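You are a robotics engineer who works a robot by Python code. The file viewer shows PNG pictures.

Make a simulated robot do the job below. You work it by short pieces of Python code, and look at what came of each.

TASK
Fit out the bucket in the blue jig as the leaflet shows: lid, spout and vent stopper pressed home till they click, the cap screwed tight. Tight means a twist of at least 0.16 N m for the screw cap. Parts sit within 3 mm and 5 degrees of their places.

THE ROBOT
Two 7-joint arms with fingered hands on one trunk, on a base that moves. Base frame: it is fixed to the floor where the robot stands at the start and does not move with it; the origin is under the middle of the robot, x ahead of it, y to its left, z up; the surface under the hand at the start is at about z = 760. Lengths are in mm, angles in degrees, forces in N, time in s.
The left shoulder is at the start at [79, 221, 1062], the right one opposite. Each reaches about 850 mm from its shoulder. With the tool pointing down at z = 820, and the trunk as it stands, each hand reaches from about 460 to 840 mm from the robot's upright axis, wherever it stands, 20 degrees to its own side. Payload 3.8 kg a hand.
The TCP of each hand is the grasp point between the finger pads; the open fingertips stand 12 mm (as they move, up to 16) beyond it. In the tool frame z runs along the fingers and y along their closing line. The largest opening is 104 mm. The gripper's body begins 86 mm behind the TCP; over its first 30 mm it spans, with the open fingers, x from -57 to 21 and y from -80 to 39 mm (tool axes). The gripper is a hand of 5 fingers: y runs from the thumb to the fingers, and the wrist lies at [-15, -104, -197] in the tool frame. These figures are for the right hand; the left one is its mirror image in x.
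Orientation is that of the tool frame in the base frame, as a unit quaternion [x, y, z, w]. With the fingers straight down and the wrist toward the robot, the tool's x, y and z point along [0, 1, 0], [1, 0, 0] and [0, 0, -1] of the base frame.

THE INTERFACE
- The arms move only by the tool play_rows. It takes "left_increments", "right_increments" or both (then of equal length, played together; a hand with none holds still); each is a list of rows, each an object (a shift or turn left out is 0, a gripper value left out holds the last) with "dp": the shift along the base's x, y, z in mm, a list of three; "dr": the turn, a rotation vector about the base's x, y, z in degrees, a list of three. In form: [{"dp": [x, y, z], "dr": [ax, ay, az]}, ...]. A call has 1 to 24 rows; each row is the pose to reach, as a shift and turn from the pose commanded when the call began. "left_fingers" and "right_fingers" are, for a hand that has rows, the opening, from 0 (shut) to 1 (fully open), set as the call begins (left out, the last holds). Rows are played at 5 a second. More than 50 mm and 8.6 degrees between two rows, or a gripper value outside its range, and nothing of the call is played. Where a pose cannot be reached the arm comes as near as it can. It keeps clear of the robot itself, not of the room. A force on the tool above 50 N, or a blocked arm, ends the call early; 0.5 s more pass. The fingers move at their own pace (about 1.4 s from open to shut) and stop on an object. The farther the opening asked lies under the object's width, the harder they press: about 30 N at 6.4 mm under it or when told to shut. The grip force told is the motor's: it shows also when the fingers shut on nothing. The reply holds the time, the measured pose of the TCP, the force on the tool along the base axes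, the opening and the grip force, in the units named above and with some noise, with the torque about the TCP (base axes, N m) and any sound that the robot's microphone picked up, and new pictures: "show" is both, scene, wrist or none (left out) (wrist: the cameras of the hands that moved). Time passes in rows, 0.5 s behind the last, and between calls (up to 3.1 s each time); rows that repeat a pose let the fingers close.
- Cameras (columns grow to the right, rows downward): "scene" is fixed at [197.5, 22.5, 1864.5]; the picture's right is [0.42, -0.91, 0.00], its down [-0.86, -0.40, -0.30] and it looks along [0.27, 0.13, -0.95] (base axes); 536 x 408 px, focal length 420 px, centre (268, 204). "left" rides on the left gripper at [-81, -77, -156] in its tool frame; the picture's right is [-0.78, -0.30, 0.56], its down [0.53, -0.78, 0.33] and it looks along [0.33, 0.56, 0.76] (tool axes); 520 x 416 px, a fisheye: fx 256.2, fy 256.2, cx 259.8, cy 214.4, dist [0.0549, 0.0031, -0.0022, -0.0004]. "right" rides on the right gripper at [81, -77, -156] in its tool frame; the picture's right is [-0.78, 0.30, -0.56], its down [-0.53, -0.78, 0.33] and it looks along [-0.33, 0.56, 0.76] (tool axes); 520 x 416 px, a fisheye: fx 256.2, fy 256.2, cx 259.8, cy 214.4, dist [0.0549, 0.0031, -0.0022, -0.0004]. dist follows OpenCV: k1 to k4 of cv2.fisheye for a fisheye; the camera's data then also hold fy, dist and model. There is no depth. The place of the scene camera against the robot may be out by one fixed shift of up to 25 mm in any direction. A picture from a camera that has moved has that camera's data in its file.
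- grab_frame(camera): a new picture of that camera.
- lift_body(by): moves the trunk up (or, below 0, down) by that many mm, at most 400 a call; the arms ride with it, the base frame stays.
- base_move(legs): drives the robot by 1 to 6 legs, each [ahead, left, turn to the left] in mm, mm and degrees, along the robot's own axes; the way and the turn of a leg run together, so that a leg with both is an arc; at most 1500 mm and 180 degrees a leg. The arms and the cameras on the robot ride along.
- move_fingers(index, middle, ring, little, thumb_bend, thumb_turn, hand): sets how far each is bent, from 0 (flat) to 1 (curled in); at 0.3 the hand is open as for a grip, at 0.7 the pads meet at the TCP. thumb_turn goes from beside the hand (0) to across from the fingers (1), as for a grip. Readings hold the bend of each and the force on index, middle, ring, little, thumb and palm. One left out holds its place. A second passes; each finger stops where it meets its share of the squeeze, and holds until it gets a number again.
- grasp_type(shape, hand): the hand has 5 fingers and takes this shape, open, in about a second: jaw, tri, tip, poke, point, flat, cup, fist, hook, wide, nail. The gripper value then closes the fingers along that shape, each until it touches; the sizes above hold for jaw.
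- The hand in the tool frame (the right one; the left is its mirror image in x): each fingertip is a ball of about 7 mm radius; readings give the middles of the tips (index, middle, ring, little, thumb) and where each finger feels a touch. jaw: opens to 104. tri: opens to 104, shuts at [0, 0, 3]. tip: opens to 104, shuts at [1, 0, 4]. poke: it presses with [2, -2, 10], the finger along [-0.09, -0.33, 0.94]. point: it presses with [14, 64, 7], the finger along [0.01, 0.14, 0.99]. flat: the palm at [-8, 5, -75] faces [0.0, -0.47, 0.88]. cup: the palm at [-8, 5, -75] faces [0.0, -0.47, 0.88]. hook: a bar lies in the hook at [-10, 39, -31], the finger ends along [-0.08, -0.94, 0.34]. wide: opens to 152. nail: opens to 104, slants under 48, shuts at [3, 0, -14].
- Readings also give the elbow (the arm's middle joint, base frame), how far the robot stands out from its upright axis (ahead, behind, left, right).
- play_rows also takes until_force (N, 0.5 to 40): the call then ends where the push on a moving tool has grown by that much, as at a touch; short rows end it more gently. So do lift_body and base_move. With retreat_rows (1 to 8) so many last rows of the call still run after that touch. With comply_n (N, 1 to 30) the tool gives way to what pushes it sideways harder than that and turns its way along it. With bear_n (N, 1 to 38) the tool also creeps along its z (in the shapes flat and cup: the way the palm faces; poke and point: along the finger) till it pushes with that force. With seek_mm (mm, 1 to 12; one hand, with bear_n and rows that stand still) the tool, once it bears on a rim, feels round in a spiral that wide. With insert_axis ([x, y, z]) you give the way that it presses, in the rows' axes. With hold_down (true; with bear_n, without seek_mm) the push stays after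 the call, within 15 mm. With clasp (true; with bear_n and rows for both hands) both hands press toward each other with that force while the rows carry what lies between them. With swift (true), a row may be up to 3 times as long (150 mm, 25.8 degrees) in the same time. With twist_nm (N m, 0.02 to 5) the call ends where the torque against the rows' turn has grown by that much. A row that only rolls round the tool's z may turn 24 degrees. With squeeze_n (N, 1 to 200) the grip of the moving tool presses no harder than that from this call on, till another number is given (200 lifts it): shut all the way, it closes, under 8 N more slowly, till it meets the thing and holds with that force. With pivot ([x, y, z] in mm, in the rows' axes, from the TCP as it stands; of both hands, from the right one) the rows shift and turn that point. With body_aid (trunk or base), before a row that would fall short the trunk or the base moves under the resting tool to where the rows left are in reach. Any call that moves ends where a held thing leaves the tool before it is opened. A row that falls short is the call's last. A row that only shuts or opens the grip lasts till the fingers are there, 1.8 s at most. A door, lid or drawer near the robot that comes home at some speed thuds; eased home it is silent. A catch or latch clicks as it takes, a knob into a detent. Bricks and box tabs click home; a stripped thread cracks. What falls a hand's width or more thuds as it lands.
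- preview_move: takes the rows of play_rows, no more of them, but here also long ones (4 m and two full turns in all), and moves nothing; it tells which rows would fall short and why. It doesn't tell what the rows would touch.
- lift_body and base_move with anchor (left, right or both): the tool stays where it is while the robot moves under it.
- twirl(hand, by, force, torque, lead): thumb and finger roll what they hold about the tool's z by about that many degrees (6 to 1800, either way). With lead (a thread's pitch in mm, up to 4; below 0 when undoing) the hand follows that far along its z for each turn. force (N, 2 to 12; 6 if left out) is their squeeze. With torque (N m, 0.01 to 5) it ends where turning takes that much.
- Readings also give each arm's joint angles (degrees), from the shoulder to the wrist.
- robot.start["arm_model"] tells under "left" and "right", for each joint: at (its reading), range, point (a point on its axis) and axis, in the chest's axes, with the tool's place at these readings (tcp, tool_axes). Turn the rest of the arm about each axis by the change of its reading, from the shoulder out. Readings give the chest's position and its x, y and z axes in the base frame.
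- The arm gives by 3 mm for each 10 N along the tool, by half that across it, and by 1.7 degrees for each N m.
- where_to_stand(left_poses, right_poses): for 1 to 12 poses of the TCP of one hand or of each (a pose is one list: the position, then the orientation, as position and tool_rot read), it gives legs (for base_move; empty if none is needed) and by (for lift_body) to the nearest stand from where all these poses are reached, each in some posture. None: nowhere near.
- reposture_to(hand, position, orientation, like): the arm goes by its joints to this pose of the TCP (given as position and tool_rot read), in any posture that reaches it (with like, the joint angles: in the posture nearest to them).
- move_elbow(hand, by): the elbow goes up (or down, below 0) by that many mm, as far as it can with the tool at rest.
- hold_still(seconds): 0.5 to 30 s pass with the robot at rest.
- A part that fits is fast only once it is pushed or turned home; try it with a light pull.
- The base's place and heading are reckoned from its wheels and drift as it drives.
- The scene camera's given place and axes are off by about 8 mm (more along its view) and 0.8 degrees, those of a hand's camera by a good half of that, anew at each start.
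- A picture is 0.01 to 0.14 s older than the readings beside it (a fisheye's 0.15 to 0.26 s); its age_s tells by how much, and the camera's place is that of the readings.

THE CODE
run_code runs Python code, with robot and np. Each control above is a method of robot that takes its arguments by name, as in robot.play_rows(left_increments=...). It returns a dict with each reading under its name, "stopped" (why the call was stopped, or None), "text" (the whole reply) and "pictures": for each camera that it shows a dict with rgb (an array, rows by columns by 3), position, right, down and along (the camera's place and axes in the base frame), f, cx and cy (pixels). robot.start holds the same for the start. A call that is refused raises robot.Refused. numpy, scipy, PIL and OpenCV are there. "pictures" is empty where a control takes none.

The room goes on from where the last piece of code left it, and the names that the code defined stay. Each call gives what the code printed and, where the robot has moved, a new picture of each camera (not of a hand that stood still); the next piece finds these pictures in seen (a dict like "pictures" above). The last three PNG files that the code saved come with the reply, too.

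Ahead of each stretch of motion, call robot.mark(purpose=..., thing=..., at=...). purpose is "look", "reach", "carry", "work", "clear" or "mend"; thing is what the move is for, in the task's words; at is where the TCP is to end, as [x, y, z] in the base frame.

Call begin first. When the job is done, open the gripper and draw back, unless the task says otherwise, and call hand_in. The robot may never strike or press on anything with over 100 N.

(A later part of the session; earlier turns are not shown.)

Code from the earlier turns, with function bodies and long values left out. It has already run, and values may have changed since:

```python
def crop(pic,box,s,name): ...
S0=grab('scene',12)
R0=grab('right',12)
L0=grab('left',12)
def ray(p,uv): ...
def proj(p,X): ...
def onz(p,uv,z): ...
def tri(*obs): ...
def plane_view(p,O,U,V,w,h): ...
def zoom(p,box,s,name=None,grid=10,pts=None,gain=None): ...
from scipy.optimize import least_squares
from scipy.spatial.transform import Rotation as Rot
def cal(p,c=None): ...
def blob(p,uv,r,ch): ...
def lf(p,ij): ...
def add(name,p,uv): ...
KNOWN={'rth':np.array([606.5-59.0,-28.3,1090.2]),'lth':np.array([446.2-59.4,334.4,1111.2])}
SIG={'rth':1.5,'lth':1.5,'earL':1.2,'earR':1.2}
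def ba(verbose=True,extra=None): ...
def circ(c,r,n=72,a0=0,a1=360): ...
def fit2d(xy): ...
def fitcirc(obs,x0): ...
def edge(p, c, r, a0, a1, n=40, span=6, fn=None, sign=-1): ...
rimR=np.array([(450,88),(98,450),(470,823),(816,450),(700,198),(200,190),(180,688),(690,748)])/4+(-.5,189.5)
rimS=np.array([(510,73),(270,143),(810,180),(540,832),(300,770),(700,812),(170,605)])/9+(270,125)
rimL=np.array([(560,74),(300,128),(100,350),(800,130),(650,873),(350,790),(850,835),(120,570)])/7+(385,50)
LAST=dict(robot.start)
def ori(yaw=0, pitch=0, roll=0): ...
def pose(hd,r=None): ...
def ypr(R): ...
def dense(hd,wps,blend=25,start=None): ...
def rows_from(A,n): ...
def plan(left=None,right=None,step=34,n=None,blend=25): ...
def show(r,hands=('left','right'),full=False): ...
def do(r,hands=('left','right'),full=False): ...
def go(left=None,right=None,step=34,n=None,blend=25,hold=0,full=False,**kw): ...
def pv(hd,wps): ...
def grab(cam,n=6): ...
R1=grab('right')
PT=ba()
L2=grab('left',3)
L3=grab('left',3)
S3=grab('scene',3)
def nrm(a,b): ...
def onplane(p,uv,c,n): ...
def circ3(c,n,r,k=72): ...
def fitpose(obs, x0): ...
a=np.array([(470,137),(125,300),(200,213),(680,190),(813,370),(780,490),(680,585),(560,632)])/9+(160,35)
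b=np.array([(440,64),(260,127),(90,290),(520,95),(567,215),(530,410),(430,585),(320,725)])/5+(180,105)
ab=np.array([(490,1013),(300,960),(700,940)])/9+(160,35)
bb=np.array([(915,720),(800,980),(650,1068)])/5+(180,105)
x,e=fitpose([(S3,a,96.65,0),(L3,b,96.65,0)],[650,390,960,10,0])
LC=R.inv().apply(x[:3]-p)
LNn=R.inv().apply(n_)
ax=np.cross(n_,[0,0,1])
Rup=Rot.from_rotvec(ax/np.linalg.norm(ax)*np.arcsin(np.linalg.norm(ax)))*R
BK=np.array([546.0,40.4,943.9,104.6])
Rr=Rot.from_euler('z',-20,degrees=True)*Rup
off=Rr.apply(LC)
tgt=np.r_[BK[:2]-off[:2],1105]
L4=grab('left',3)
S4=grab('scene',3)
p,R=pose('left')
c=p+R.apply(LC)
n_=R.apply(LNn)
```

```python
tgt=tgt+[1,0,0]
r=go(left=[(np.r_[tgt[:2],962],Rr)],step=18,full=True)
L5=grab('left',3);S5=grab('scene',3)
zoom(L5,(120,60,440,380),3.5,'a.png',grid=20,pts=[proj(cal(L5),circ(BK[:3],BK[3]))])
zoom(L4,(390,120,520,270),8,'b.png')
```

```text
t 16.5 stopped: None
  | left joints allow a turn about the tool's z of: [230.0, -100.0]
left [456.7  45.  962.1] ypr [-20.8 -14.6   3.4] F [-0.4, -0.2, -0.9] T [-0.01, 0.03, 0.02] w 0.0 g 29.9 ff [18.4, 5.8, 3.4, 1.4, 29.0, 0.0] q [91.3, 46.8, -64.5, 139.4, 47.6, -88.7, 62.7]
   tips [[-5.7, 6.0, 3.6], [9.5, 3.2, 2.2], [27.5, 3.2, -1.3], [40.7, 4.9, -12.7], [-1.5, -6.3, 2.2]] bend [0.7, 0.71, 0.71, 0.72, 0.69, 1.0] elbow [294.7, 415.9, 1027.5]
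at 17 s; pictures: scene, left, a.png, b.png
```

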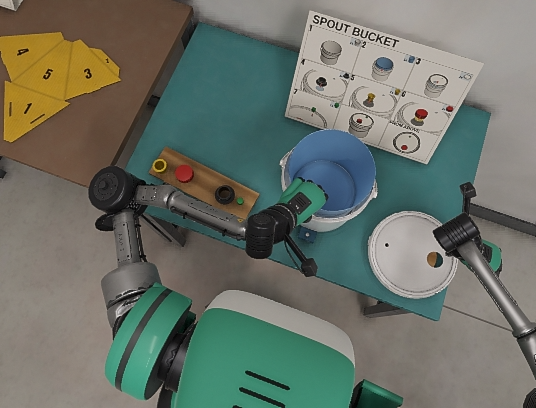

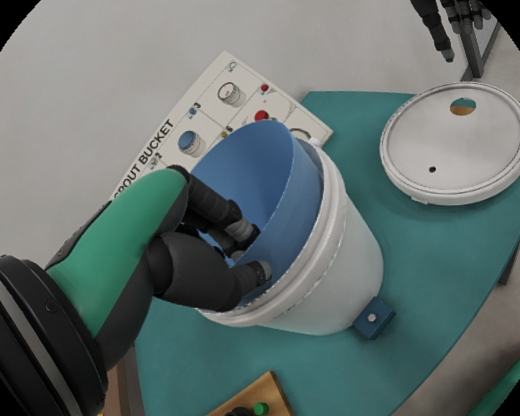

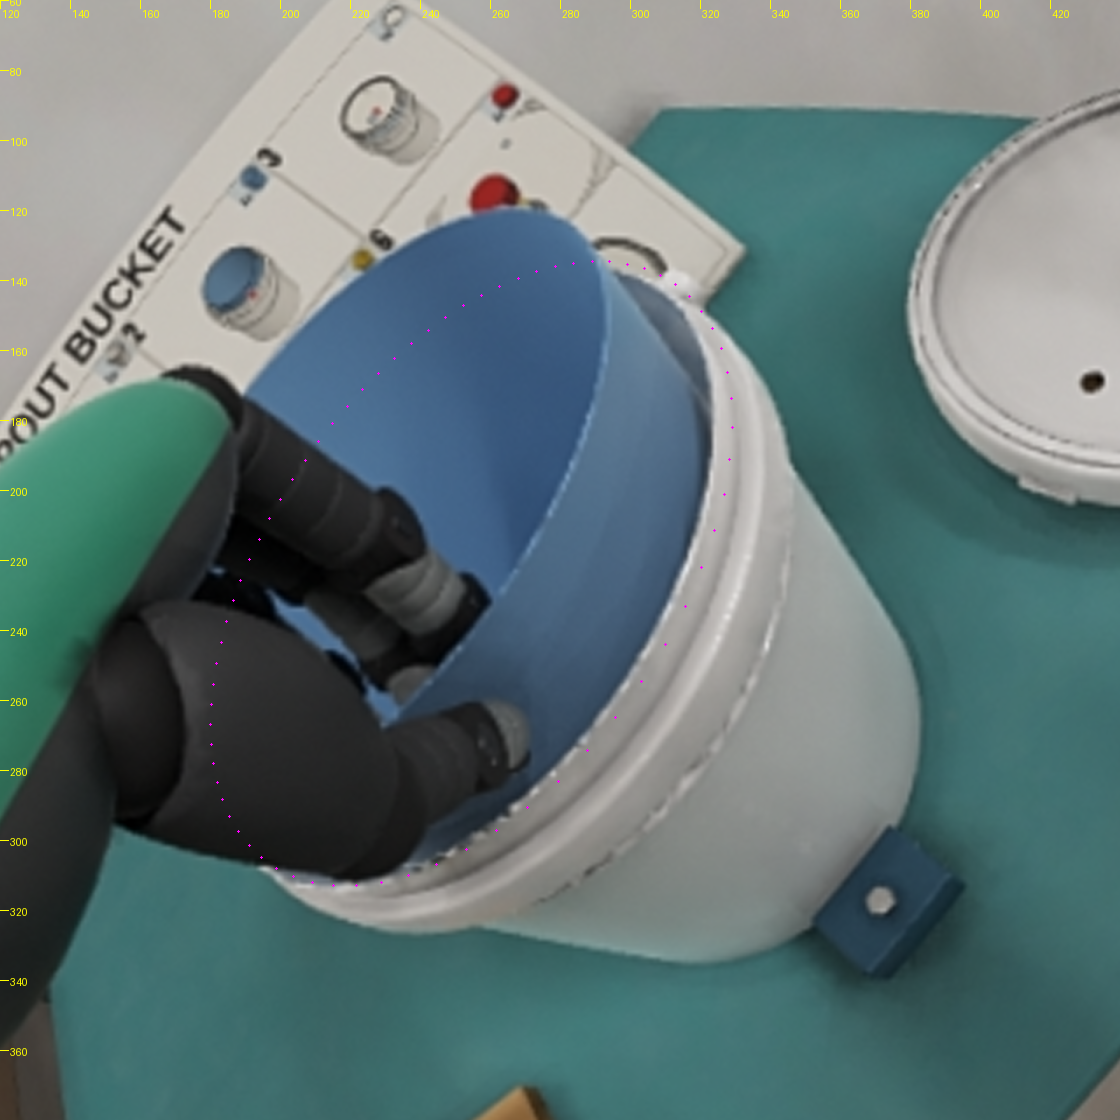

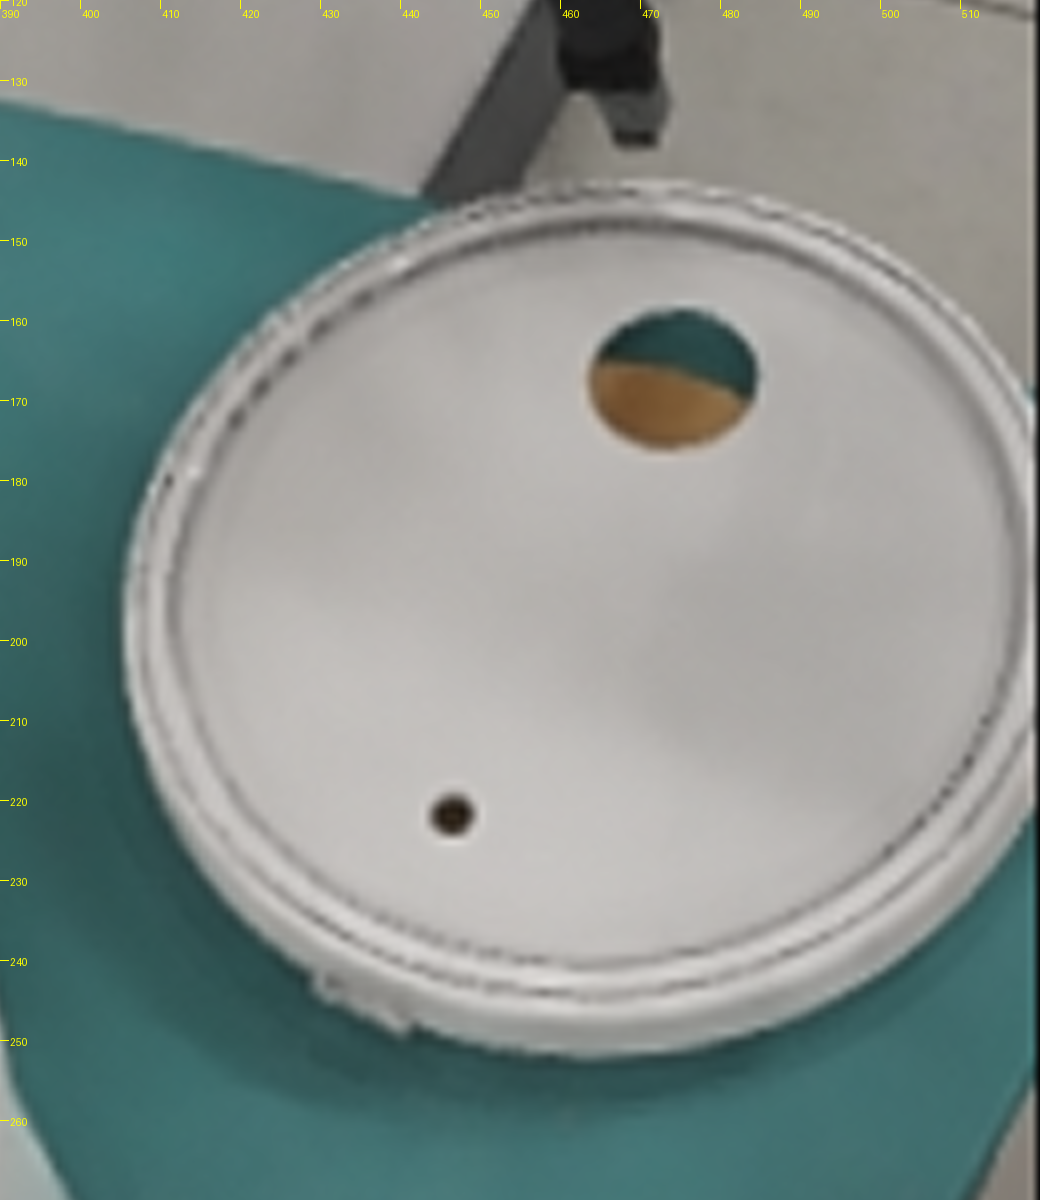

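```python
robot.mark(purpose='clear',thing='liner',at=[457,45,962])
r=do(robot.play_rows(left_increments=[{'dp':[0,0,0]}]*3,left_fingers=0.25),['left'],True)
L6=grab('left',6);S6=grab('scene',6)
zoom(L6,(170,100,400,350),4.5,'a.png',grid=20)
zoom(S6,(270,120,390,245),9,'b.png')
zoom(L6,(370,70,520,220),8,'c.png')
```

```text
t 18.3 stopped: None
  | left joints allow a turn about the tool's z of: [230.0, -100.0]
left [456.8  45.  962.4] ypr [-20.8 -14.7   3.5] F [0.1, 0.1, 0.3] T [-0.02, -0.01, 0.01] w 24.6 g 0.0 ff [0.1, 0.1, 0.0, 0.1, 0.0, 0.0] q [91.3, 46.8, -64.5, 139.5, 47.5, -88.7, 62.7]
   tips [[-5.9, 20.2, 3.6], [10.9, 20.9, 3.9], [26.2, 20.6, 0.0], [43.1, 21.9, -12.1], [-0.2, -20.7, 2.8]] bend [0.6, 0.6, 0.6, 0.6, 0.61, 1.0] elbow [294.7, 415.9, 1027.5]
at 18 s; pictures: scene, left, a.png, b.png, c.png
```

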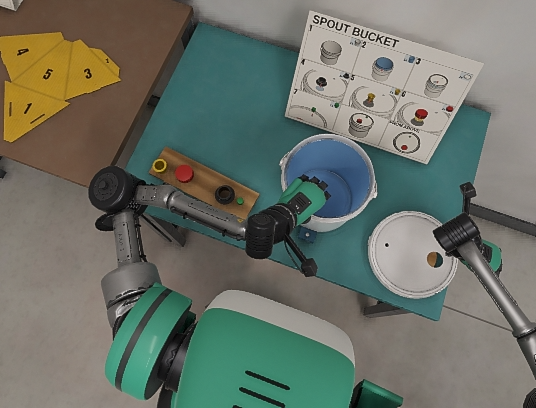

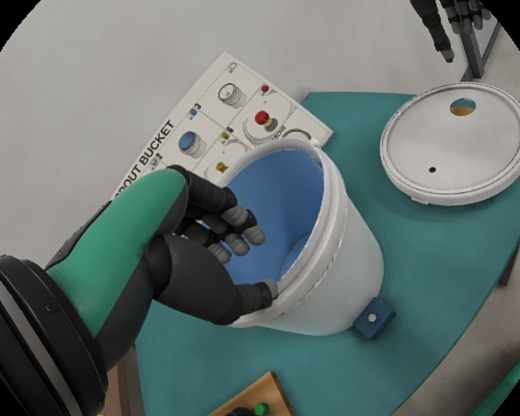

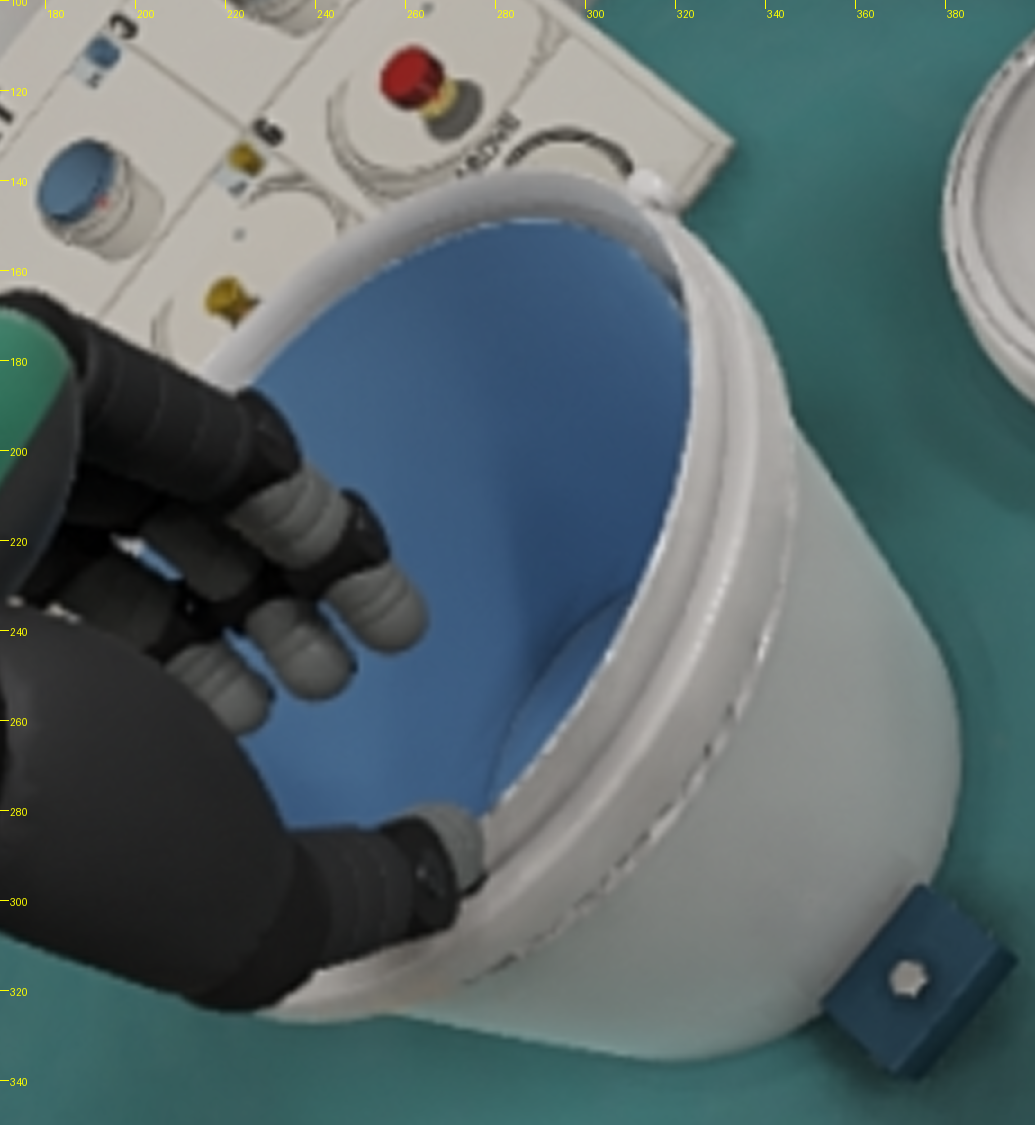

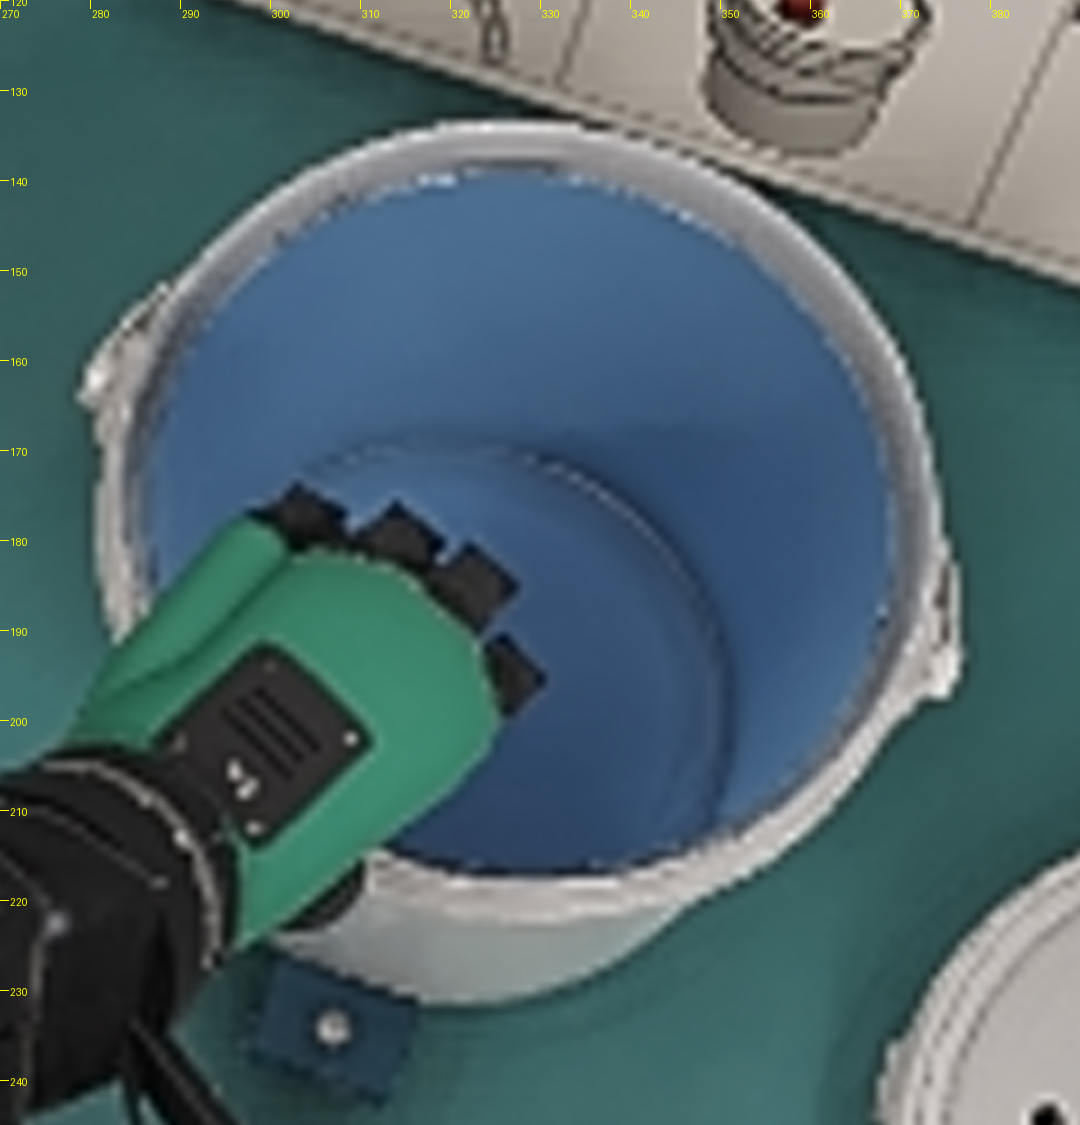

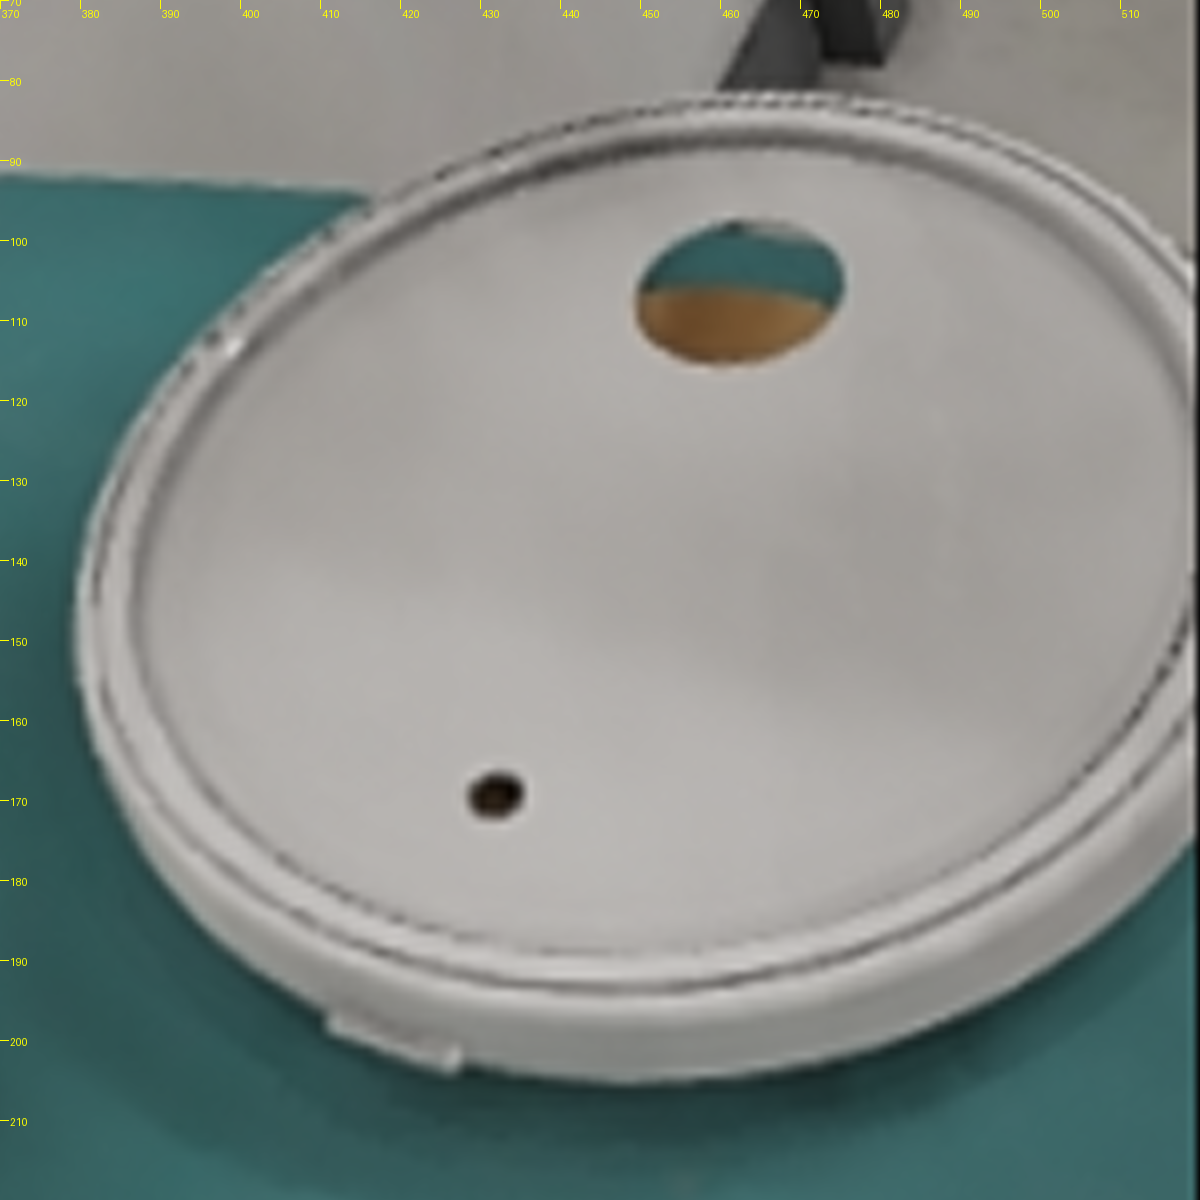

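```python
add('vent',L4,blob(L4,(446.6,221.8),5,'k'));add('vent',L6,blob(L6,(432,169.3),6,'k'))
add('hole',L4,(474.1,167.4));add('hole',L6,(462.6,106.6))
add('bolt',L4,blob(L4,(397.8,332.8),6,'w'));add('bolt',L6,blob(L6,(371.8,317.3),8,'w'))
add('TR',L4,(267.6,91.3));add('BR',L4,(361.8,169.5));add('BR',L6,(333.2,132));add('BR',R0,(253.2,262.6))
add('green',L3,blob(L3,(477,316),11,'g'));add('green',L2,blob(L2,(487.5,315.5),12,'g'));SIG['green']=1.0
add('bolt2',L3,blob(L3,(467.3,174),7,'w'));add('bolt2',L2,blob(L2,(471,149),7,'w'))
for n,ch,rad in [('g7','g',6),('g7i','g',6),('rfin','r',6)]:
    add(n,L3,blob(L3,proj(cal(L3),PT[n])[0],rad,ch));add(n,L2,blob(L2,proj(cal(L2),PT[n])[0],rad,ch))
for n,ch,rad in [('y5i','y',6),('y5','y',8)]:
    add(n,L6,blob(L6,proj(cal(L6),PT[n])[0],rad,ch))
PT=ba()
a=np.array([(520,170),(340,200),(190,340),(680,212),(860,420),(880,610),(800,770)])/9+(270,120)
b=np.array([(540,218),(400,262),(300,338),(640,252)])/4.5+(170,100)
print('liner in bucket',fitpose([(S6,a,96.65,0),(L6,b,96.65,0)],[546,40,930,0,0]))
rim6=np.array([(540,172),(400,215),(280,295),(620,190)])/4.5+(170,100)
rim6n=np.array([(693,400),(660,545),(600,670),(540,755)])/4.5+(170,100)
print('bucket',fitcirc([(R0,rimR),(S0,rimS),(L0,rimL),(L6,rim6)],[545,40,950,100]))
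print('near inner edge',np.hypot(*(onz(cal(L6),rim6n,944)[:,:2]-BK[:2]).T))
```

```text
g7 [761.1 156.6 811.5] [[0.0, 0.0], [-0.2, 0.3], [-0.0, -0.2], [-0.5, 0.1], [0.0, 0.3], [0.6, -0.7]]
g7i [782.4 100.9 840.7] [[0.0, 0.1], [-0.2, 0.3], [-0.5, 0.1], [0.1, -0.2], [0.0, 0.4], [0.7, -0.8]]
y5i [833.5 -29.4 919.1] [[-0.1, 0.0], [-0.1, -0.2], [-0.2, 0.0], [0.2, -0.1]]
b2 [859.   28.7 967.2] [[-0.0, 0.2], [-0.1, -0.1], [-0.0, -0.1]]
rfin [776.1  28.8 821.1] [[0.0, 0.1], [-0.2, 0.3], [-0.4, -0.0], [0.1, -0.1], [-0.1, 0.4], [0.8, -0.6]]
gtop [ 784.8 -110.5  823.3] [[0.0, 0.1], [-0.1, -0.0], [0.0, -0.0]]
y5 [811.3  26.  890.1] [[-0.1, 0.0], [0.0, -0.4], [-0.2, -0.1], [0.2, 0.1]]
TL [ 877.1  238.4 1028.4] [[0.0, -0.2], [0.3, 0.3], [-0.1, 0.2]]
TR [ 906.7 -177.2 1026.8] [[0.1, -0.1], [-0.1, -0.0], [0.2, 0.0]]
BL [729.7 229.8 767.1] [[0.2, 0.0], [-0.1, 0.0], [-0.2, 0.2], [0.1, -0.1]]
bFR [487.1 193.5 771.9] [[0.4, 0.1], [0.1, 0.1], [-0.1, -0.2]]
bNR [396.9 199.2 769. ] [[0.0, -0.0], [0.0, 0.0]]
green [444.2 232.  783.6] [[-0.0, 0.1], [-0.2, 0.3], [-0.4, -0.6], [0.5, 0.3]]
red [450.7 402.  790.9] [[0.6, 0.1], [0.5, -0.3], [-0.5, 0.3]]
yel [438.  465.3 810.1] [[-0.1, -0.1], [0.1, -0.0]]
spout [443.1 276.2 798.4] [[-0.2, 0.2], [-0.0, -0.2]]
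bolt [432.7  33.3 788.5] [[-0.2, 0.2], [0.0, 0.1], [0.0, -0.3], [-0.1, 0.1]]
vent [ 489.  -160.   800.3] [[0.0, 0.1], [0.0, -0.0], [0.0, 0.0], [-0.1, -0.0]]
hole [ 504.9 -282.6  798.6] [[-0.0, 0.2], [0.3, 0.0], [-0.1, 0.0], [0.1, 0.1], [-0.1, 0.1]]
earL [535.  155.4 926.8] [[0.2, -0.0], [-0.1, 0.0], [-0.0, 0.0]]
earR [551.1 -75.5 924.3] [[-0.1, 0.0], [0.1, -0.0]]
bolt2 [594.2 141.4 786.2] [[-0.5, 0.2], [-0.2, 0.1], [-0.2, -0.0], [1.1, -0.2]]
bFL [504.8 495.3 767. ] [[-0.5, 0.2], [1.1, -0.3]]
BR [ 759.9 -188.4  765.1] [[0.0, 0.2], [0.2, -0.5], [-0.3, -0.2]]
rth [ 547.5  -28.3 1090.2] [[0.2, -0.2]]
lth [ 386.8  334.4 1111.2] [[0.5, -0.3]]
{'scene': array([ 0.92, 22.12,  7.31, -0.75, -0.56,  0.39]), 'left': array([ 5.11, -0.56,  1.45,  0.07, -0.05,  0.32]), 'right': array([ 1.11, -0.71, -4.17,  0.02,  0.17,  0.14])}
liner in bucket (array([542.69564846,  40.94125922, 937.22458207,   2.52844377,
        -1.36548881]), np.float64(1.0187297490293976))
bucket (array([545.43944568,  40.39398868, 944.28868584, 103.9985297 ]), np.float64(1.8187398474252134))
near inner edge [102.92488724 103.28590632 103.59203358 103.58083915]
at 18 s; pictures: none, as the robot has not moved
```

```python
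f6=lambda l:np.array(l)/8+(370,70)
f1=lambda l:np.array(l)/5+(40,235)
f4=lambda l:np.array(l)/8+(390,120)
gro=[(R1,f1([(610,89),(300,188),(75,600),(130,870),(900,158),(1131,640),(1080,850)])),
     (L6,f6([(640,992),(300,925),(97,620),(1000,875),(560,128),(1000,140),(250,290)])),(L4,f4([(600,996),(300,895),(142,620),(900,880),(620,192)]))]
G,e=fitcirc(gro,[497,-227,800,105]);print('groove',G,e)
LIDC=G[:2]
def rz(p,uv,zs):
    for z in zs: print('  z',z,np.hypot(*(onz(cal(p),uv,z)[:,:2]-LIDC).T).round(1))
print('outer R1');rz(R1,f1([(600,66),(48,610),(1146,640),(300,162),(900,137)]),[795,800,803])
print('skirt bottom L6');rz(L6,f6([(640,1083),(900,1033),(250,968)]),[778,782,786,790])
print('skirt bottom L4');rz(L4,f4([(600,1056),(850,995)]),[778,782,786,790])
print('far silhouette L6');rz(L6,f6([(770,92),(500,140)]),[798,801,804])
print('inner top near L6');rz(L6,f6([(640,955),(900,900)]),[798,801,804])
print('inner far top L6');rz(L6,f6([(700,133)]),[798,801,804])
print('inner far bottom L6');rz(L6,f6([(700,156)]),[794,796,798,801])
print('pedestal edge');
for p,uv in [(R1,np.array([(520,665),(700,718),(875,850)])/11+(130,240)),(L6,f6([(645,293),(740,287),(830,307)])),(L4,f4([(598,362),(670,368),(750,398)]))]: rz(p,uv,[793,797])
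for p in (R1,L4,L6):
    hp=edge(p,[505,-283,798],20.5,0,350,36,span=6,fn=lambda a:a[...,2],sign=1);print(fit2d(onz(cal(p),hp,798)[:,:2]))
zoom(L6,(400,0,500,75),10,'a.png')
```

```text
groove [ 498.14107942 -228.05077588  805.49082502  104.7228472 ] 1.1418910872949342
outer R1
  z 795 [111.3 110.6 116.  109.7 116.2]
  z 800 [110.2 109.7 112.4 109.1 114.2]
  z 803 [109.6 109.2 110.2 108.7 112.9]
skirt bottom L6
  z 778 [105.2 104.3 108.9]
  z 782 [107.6 106.6 109.9]
  z 786 [110.  109.  110.9]
  z 790 [112.3 111.4 112.1]
skirt bottom L4
  z 778 [107.2 108.8]
  z 782 [108.8 110.1]
  z 786 [110.4 111.5]
  z 790 [112.1 112.9]
far silhouette L6
  z 798 [116.8 117.4]
  z 801 [112.9 113.1]
  z 804 [108.9 108.8]
inner top near L6
  z 798 [94.6 95.2]
  z 801 [96.7 97.2]
  z 804 [98.7 99.1]
inner far top L6
  z 798 [104.3]
  z 801 [100.3]
  z 804 [96.3]
inner far bottom L6
  z 794 [101.9]
  z 796 [99.3]
  z 798 [96.7]
  z 801 [92.8]
pedestal edge
  z 793 [59.7 60.4 60.3]
  z 797 [59.4 59.7 59.2]
  z 793 [62.2 62.8 62.1]
  z 797 [57.4 58.4 58.5]
  z 793 [61.7 61.9 62.3]
  z 797 [58.6 59.  60. ]
(array([ 504.65171385, -282.77040643]), np.float64(20.33866834131474))
(array([ 505.60981191, -283.25921947]), np.float64(20.290089154919485))
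(array([ 505.95259209, -283.91722147]), np.float64(20.36751308427165))
at 18 s; pictures: a.png
```

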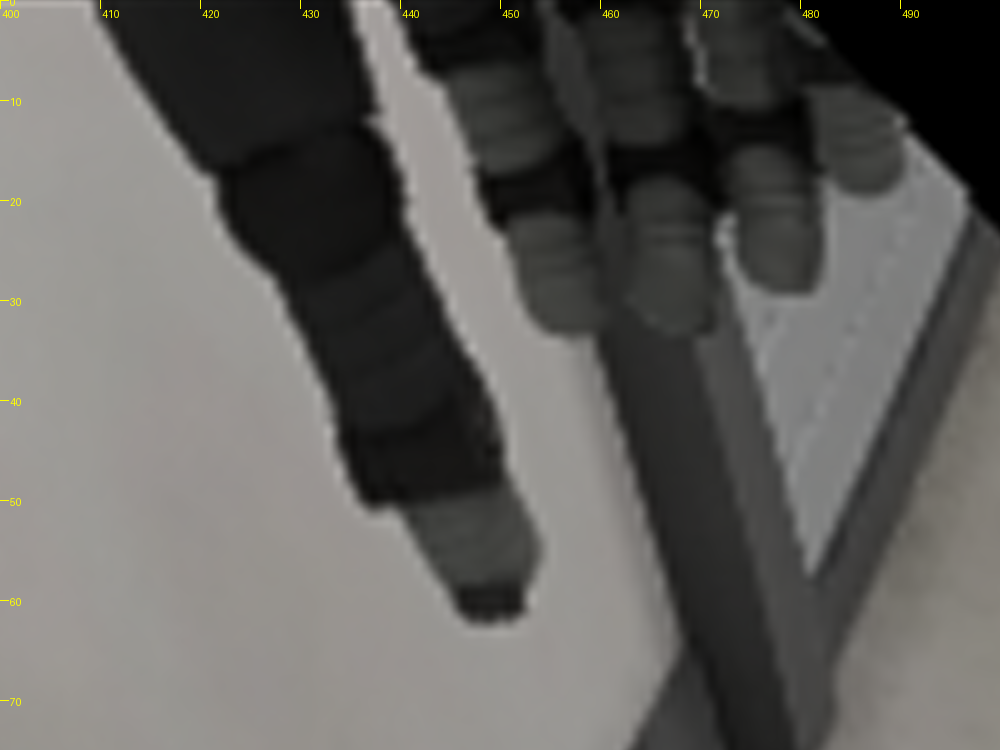

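```python
LIDC=np.array([497.8,-227.8]);YL=-82.6;dl=np.array([np.cos(np.radians(YL)),np.sin(np.radians(YL))])
RL=ori(YL,3)
pg=np.r_[LIDC+94.6*dl,815]
robot.mark(purpose='reach',thing='lid',at=[510,-322,801])
r=go(left=[([450,75,1005],ori(-20,-8)),([443,230,985],ori(-20)),([443,276,885],ori(-20))],right=[(pg,RL)],right_fingers=0.38,left_fingers=0.6,blend=35,full=True)
R2=grab('right');L7=grab('left');S7=grab('scene')
def tips(hd,r=None):
    r=LAST if r is None else r;p,R=pose(hd,r);return p+R.apply(r[hd+'_fingertips'])
T=tips('right');print(T.round(1))
zoom(R2,(150,180,330,360),6,'a.png',pts=[proj(cal(R2),T),proj(cal(R2),circ([505,-283,798],20.3,36)),proj(cal(R2),[[*T[4,:2],798]])])
zoom(L7,(200,200,440,416),5,'b.png')
zoom(S7,(270,120,390,245),9,'c.png',pts=[proj(cal(S7),circ([545.5,40.4,931],96.65))])
```

```text
t 21.3 stopped: None
  | left joints allow a turn about the tool's z of: [200.0, -70.0]
  | right joints allow a turn about the tool's z of: [240.0, -100.0]
left [441.8 277.3 882.4] ypr [-20.    0.1   0.1] F [0.0, -0.3, 0.0] T [0.0, 0.02, 0.05] w 64.7 g 0.1 ff [0.1, 0.1, 0.1, 0.0, 0.0, 0.0] q [70.6, 97.2, -54.1, 135.6, 80.4, -54.6, 24.4]
   tips [[-5.6, 38.3, 3.6], [11.3, 38.2, 4.3], [26.7, 37.8, 1.4], [42.9, 41.0, -12.6], [-0.8, -39.8, 2.6]] bend [0.46, 0.46, 0.46, 0.46, 0.44, 1.0] elbow [77.5, 516.5, 1083.7]
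right [ 510.8 -322.1  814.6] ypr [-82.8   2.6  -0.1] F [-0.9, -0.2, -0.2] T [0.05, 0.01, -0.02] w 39.4 g 0.2 ff [0.0, 0.0, 0.0, 0.0, 0.0, 0.0] q [119.2, 57.4, -115.5, 109.3, -111.3, 99.4, -46.4]
   tips [[6.9, 25.4, 3.4], [-10.8, 26.4, 4.2], [-26.7, 27.6, -0.4], [-42.6, 29.2, -11.7], [-0.1, -28.1, 3.2]] bend [0.55, 0.55, 0.54, 0.55, 0.54, 1.0] elbow [256.1, -455.7, 1098.1]
[[ 520.8 -346.2  810. ]
 [ 503.4 -349.4  809.2]
 [ 487.8 -352.8  813.8]
 [ 472.3 -356.9  825. ]
 [ 507.1 -294.1  812.7]]
at 21 s; pictures: scene, right, left, a.png, b.png, c.png
```

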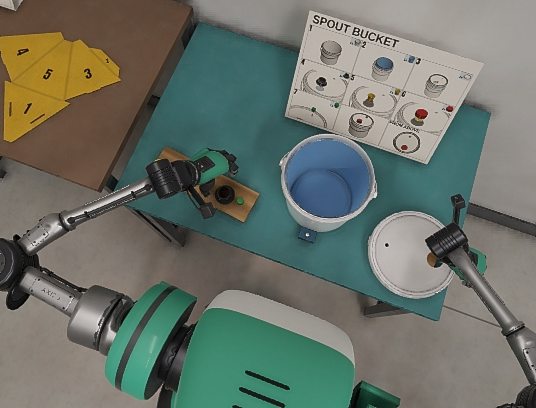

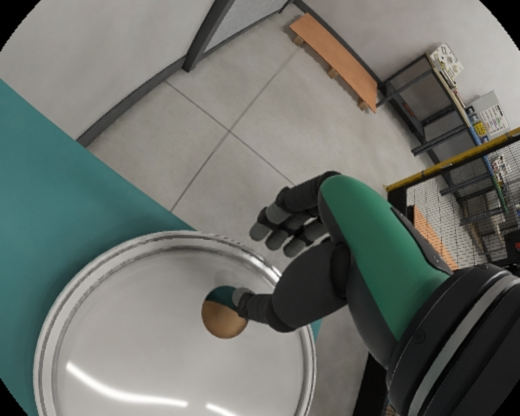

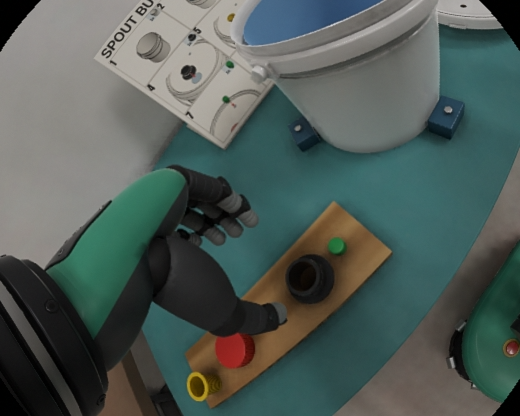

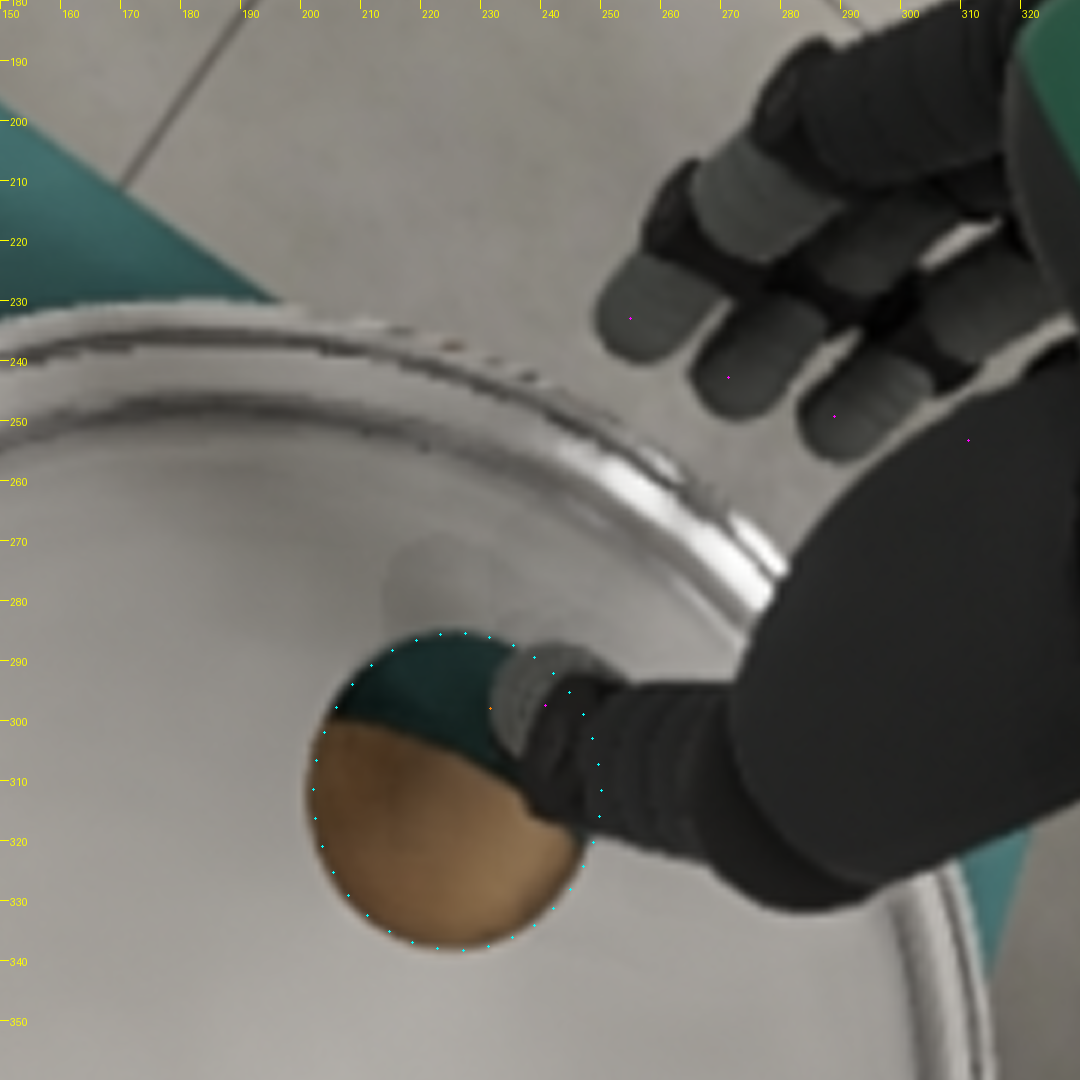

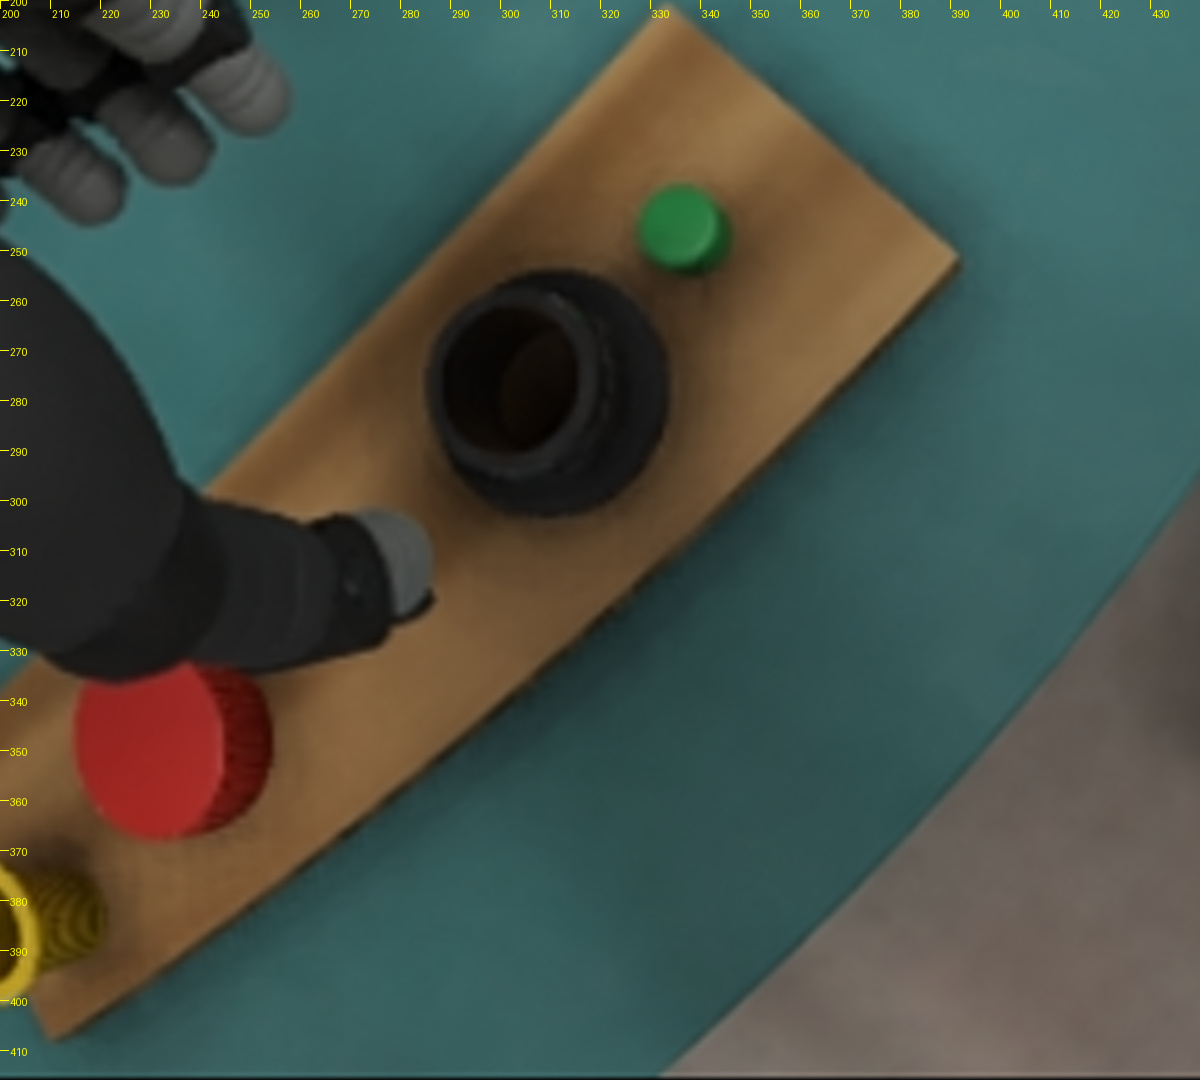

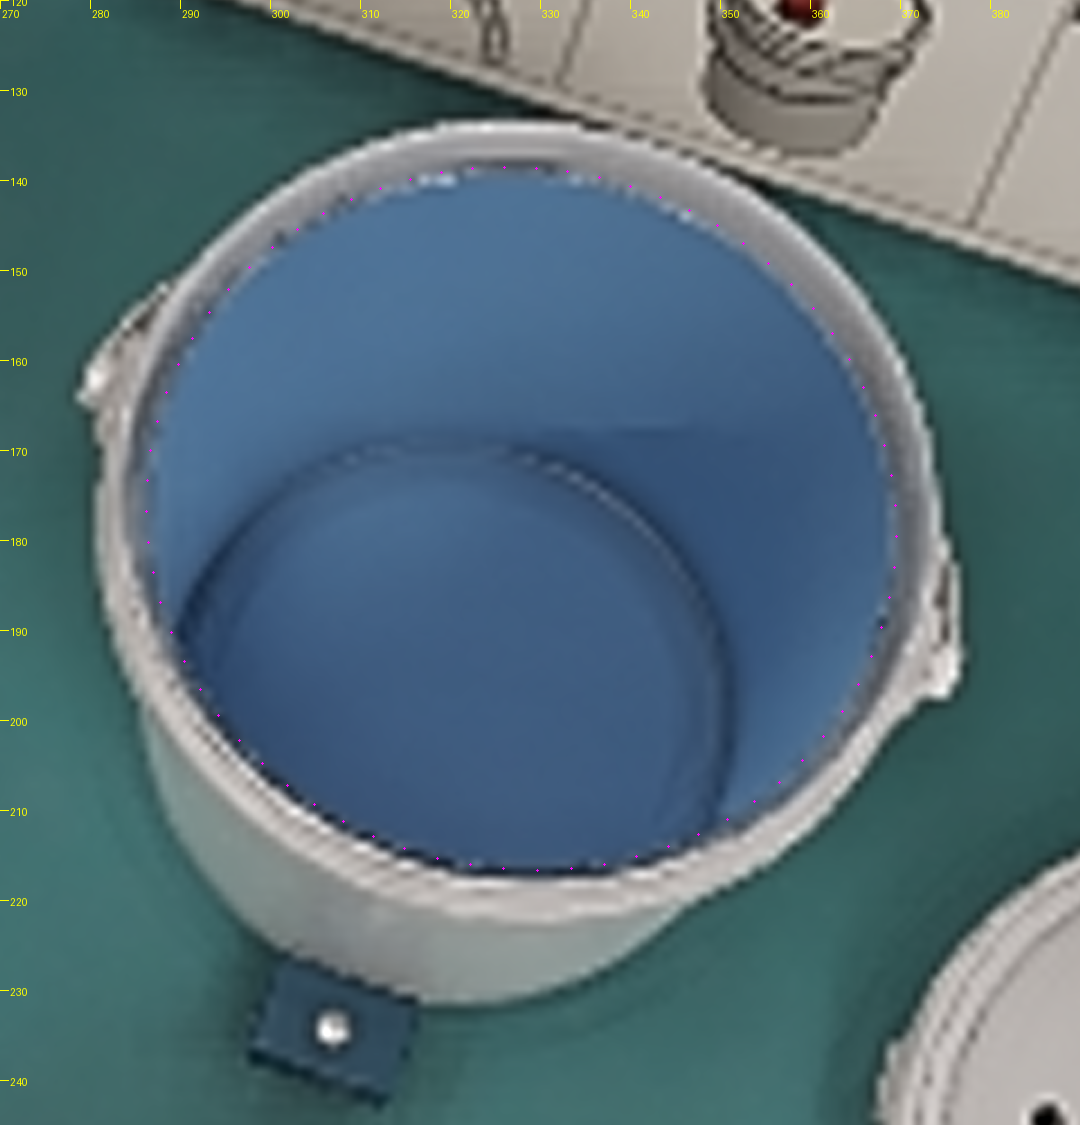

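```python
for i,(nm,uv) in enumerate([('ri',(150+642/6,180+308/6)),('rm',(150+737/6,180+372/6)),('rr',(150+843/6,180+412/6)),(None,None),('rt',(150+553/6,180+705/6))]):
    if nm: KNOWN[nm]=T[i];add(nm,R2,uv);SIG[nm]=1.2
TLf=tips('left')
for i,(nm,uv) in enumerate([('li',(200+252/5,200+96/5)),('lm',(200+174/5,200+146/5)),('lr',(200+87/5,200+186/5)),(None,None),('lt',(200+380/5,200+560/5))]):
    if nm: KNOWN[nm]=TLf[i];add(nm,L7,uv);SIG[nm]=1.2
hp=edge(R2,[505,-283,798],20.5,-20,200,30,span=5,fn=lambda a:a[...,2],sign=1);c_,r_=fit2d(onz(cal(R2),hp,798)[:,:2]);print(c_,r_)
add('hole',R2,proj(cal(R2),[*c_,798])[0])
add('bFR',L7,(333.4,200.4));add('bNR',L7,(392,251.3));add('green',L7,(335.5,245));add('spout',L7,(302.4,276.3))
add('bolt',L7,blob(L7,(448.5,110),7,'w'));add('bolt2',L7,blob(L7,(299,128.5),6,'w'))
for n,ch,rad in [('g7','g',5),('g7i','g',5)]: add(n,L7,blob(L7,proj(cal(L7),PT[n])[0],rad,ch))
PT=ba()
c_,r_=fit2d(onz(cal(R2),hp,798)[:,:2]);print(c_,r_)
d=T[4,:2]-c_;print('thumb radial, tangential from the hole centre',d@dl,d@[-dl[1],dl[0]])
print(proj(cal(R2),T[4]))
```

```text
[ 505.84234127 -282.47991766] 20.259637411081652
g7 [761.  157.6 810.6] [[0.1, 0.1], [-0.0, 0.3], [0.1, -0.2], [-0.5, 0.2], [0.0, 0.4], [0.6, -0.6], [-0.3, -0.1]]
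g7i [782.4 102.  839.9] [[0.1, 0.1], [-0.1, 0.3], [-0.5, 0.1], [0.1, -0.2], [-0.0, 0.5], [0.6, -0.7], [-0.2, -0.0]]
y5i [833.3 -28.2 918.7] [[-0.1, -0.0], [-0.1, -0.3], [-0.2, 0.0], [0.3, -0.1]]
b2 [859.3  29.8 966.2] [[-0.1, 0.1], [-0.1, -0.1], [0.0, -0.1]]
rfin [776.   30.  820.4] [[0.0, 0.1], [-0.2, 0.2], [-0.5, -0.0], [0.1, -0.1], [-0.1, 0.4], [0.7, -0.6]]
gtop [ 785.3 -109.4  822. ] [[-0.0, 0.1], [-0.1, -0.0], [0.0, -0.0]]
y5 [811.   27.3 889.8] [[-0.1, -0.0], [0.1, -0.5], [-0.2, -0.1], [0.2, 0.2]]
TL [ 876.8  239.5 1028.1] [[0.0, -0.2], [0.3, 0.3], [-0.1, 0.2]]
TR [ 906.4 -175.8 1026.4] [[0.2, -0.2], [-0.2, 0.0], [0.3, 0.0]]
BL [729.3 231.  767. ] [[0.1, 0.0], [-0.2, 0.0], [-0.2, 0.1], [0.1, -0.1]]
bFR [487.1 194.8 770.4] [[0.3, 0.1], [-0.0, 0.2], [-0.2, -0.4], [0.2, -0.1]]
bNR [396.8 200.2 770.4] [[-0.0, -0.2], [0.0, -0.2], [0.1, 0.1]]
green [444.  232.6 783.2] [[0.1, 0.2], [-0.1, 0.1], [-0.4, -0.6], [0.4, 0.4], [-0.1, 0.1]]
red [450.4 402.6 790.6] [[0.7, 0.2], [0.6, -0.4], [-0.6, 0.4]]
yel [437.2 465.5 811.5] [[-0.1, -0.1], [0.1, 0.0]]
spout [442.7 277.5 798. ] [[-0.3, 0.2], [-0.1, -0.0], [0.1, -0.2]]
bolt [433.   34.2 786. ] [[-0.2, 0.2], [-0.3, 0.2], [0.2, -0.3], [0.2, 0.3], [-0.3, -0.4]]
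vent [ 489.4 -159.2  799.7] [[0.1, 0.0], [0.1, 0.1], [0.1, 0.0], [-0.1, 0.1]]
hole [ 505.7 -282.1  797. ] [[0.1, 0.1], [0.5, -0.1], [-0.7, -0.1], [0.1, 0.1], [-0.1, 0.3], [0.5, 0.1]]
earL [534.7 156.1 926.1] [[0.2, 0.1], [0.1, 0.0], [-0.1, -0.2]]
earR [551.  -74.5 924.4] [[-0.1, 0.1], [0.1, -0.0]]
bolt2 [594.1 142.4 785.7] [[-0.5, 0.2], [-0.1, 0.0], [-0.3, 0.0], [1.0, -0.1], [0.0, -0.2]]
bFL [504.3 496.3 766.1] [[-0.5, 0.2], [1.3, -0.3]]
BR [ 760.1 -186.9  764.7] [[0.1, 0.2], [0.1, -0.4], [-0.3, -0.2]]
rth [ 547.5  -28.3 1090.2] [[0.6, -0.0]]
lth [ 386.8  334.4 1111.2] [[0.7, -0.2]]
ri [ 520.8 -346.2  810. ] [[-0.7, 1.2]]
rm [ 503.4 -349.4  809.2] [[-0.3, 0.4]]
rr [ 487.8 -352.8  813.8] [[-0.3, 0.3]]
rt [ 507.1 -294.1  812.7] [[0.0, -0.4]]
li [475.9 259.  878.7] [[-1.0, -0.7]]
lm [481.6 274.9 878.1] [[-0.0, 0.2]]
lr [486.4 289.5 881. ] [[2.2, 0.8]]
lt [404.1 290.1 879.9] [[-0.8, -0.5]]
{'scene': array([ 1.76, 20.99,  7.69, -0.8 , -0.65,  0.35]), 'left': array([ 5.37, -0.11,  1.7 , -0.  , -0.15,  0.31]), 'right': array([ 0.35,  0.38, -3.85,  0.2 ,  0.1 ,  0.16])}
[ 506.57150734 -281.7419411 ] 20.12167140680828
thumb radial, tangential from the hole centre 12.348639711517563 -1.0208507606919774
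[[242.17276538 297.10033303]]
at 21 s; pictures: none, as the robot has not moved
```

```python
r=do(robot.play_rows(right_increments=[{'dp':[0.6,0,-z]} for z in (3,6,8,10,12,13.5,15)],until_force=3),['right'],True)
print(tips('right').round(1))
R3=grab('right',3)
zoom(R3,(150,180,330,360),6,'a.png',pts=[proj(cal(R3),tips('right')),proj(cal(R3),circ([505.7,-282.1,798],20.3,36))])
```

```text
t 23.4 stopped: None
  | right joints allow a turn about the tool's z of: [240.0, -100.0]
right [ 509.9 -322.3  801.2] ypr [-83.    2.6  -0.1] F [0.4, 0.8, -0.2] T [0.0, -0.01, -0.01] w 39.4 g 0.0 ff [0.0, 0.0, 0.0, 0.0, 0.0, 0.0] q [117.5, 57.1, -116.0, 108.8, -112.4, 98.0, -45.6]
   tips [[6.9, 25.4, 3.4], [-10.8, 26.4, 4.2], [-26.7, 27.6, -0.4], [-42.6, 29.2, -11.7], [-0.1, -28.1, 3.2]] bend [0.55, 0.55, 0.54, 0.55, 0.54, 1.0] elbow [256.7, -450.5, 1089.8]
[[ 519.8 -346.5  796.6]
 [ 502.4 -349.6  795.8]
 [ 486.8 -352.9  800.4]
 [ 471.2 -357.   811.6]
 [ 506.4 -294.3  799.3]]
at 23 s; pictures: scene, right, a.png
```

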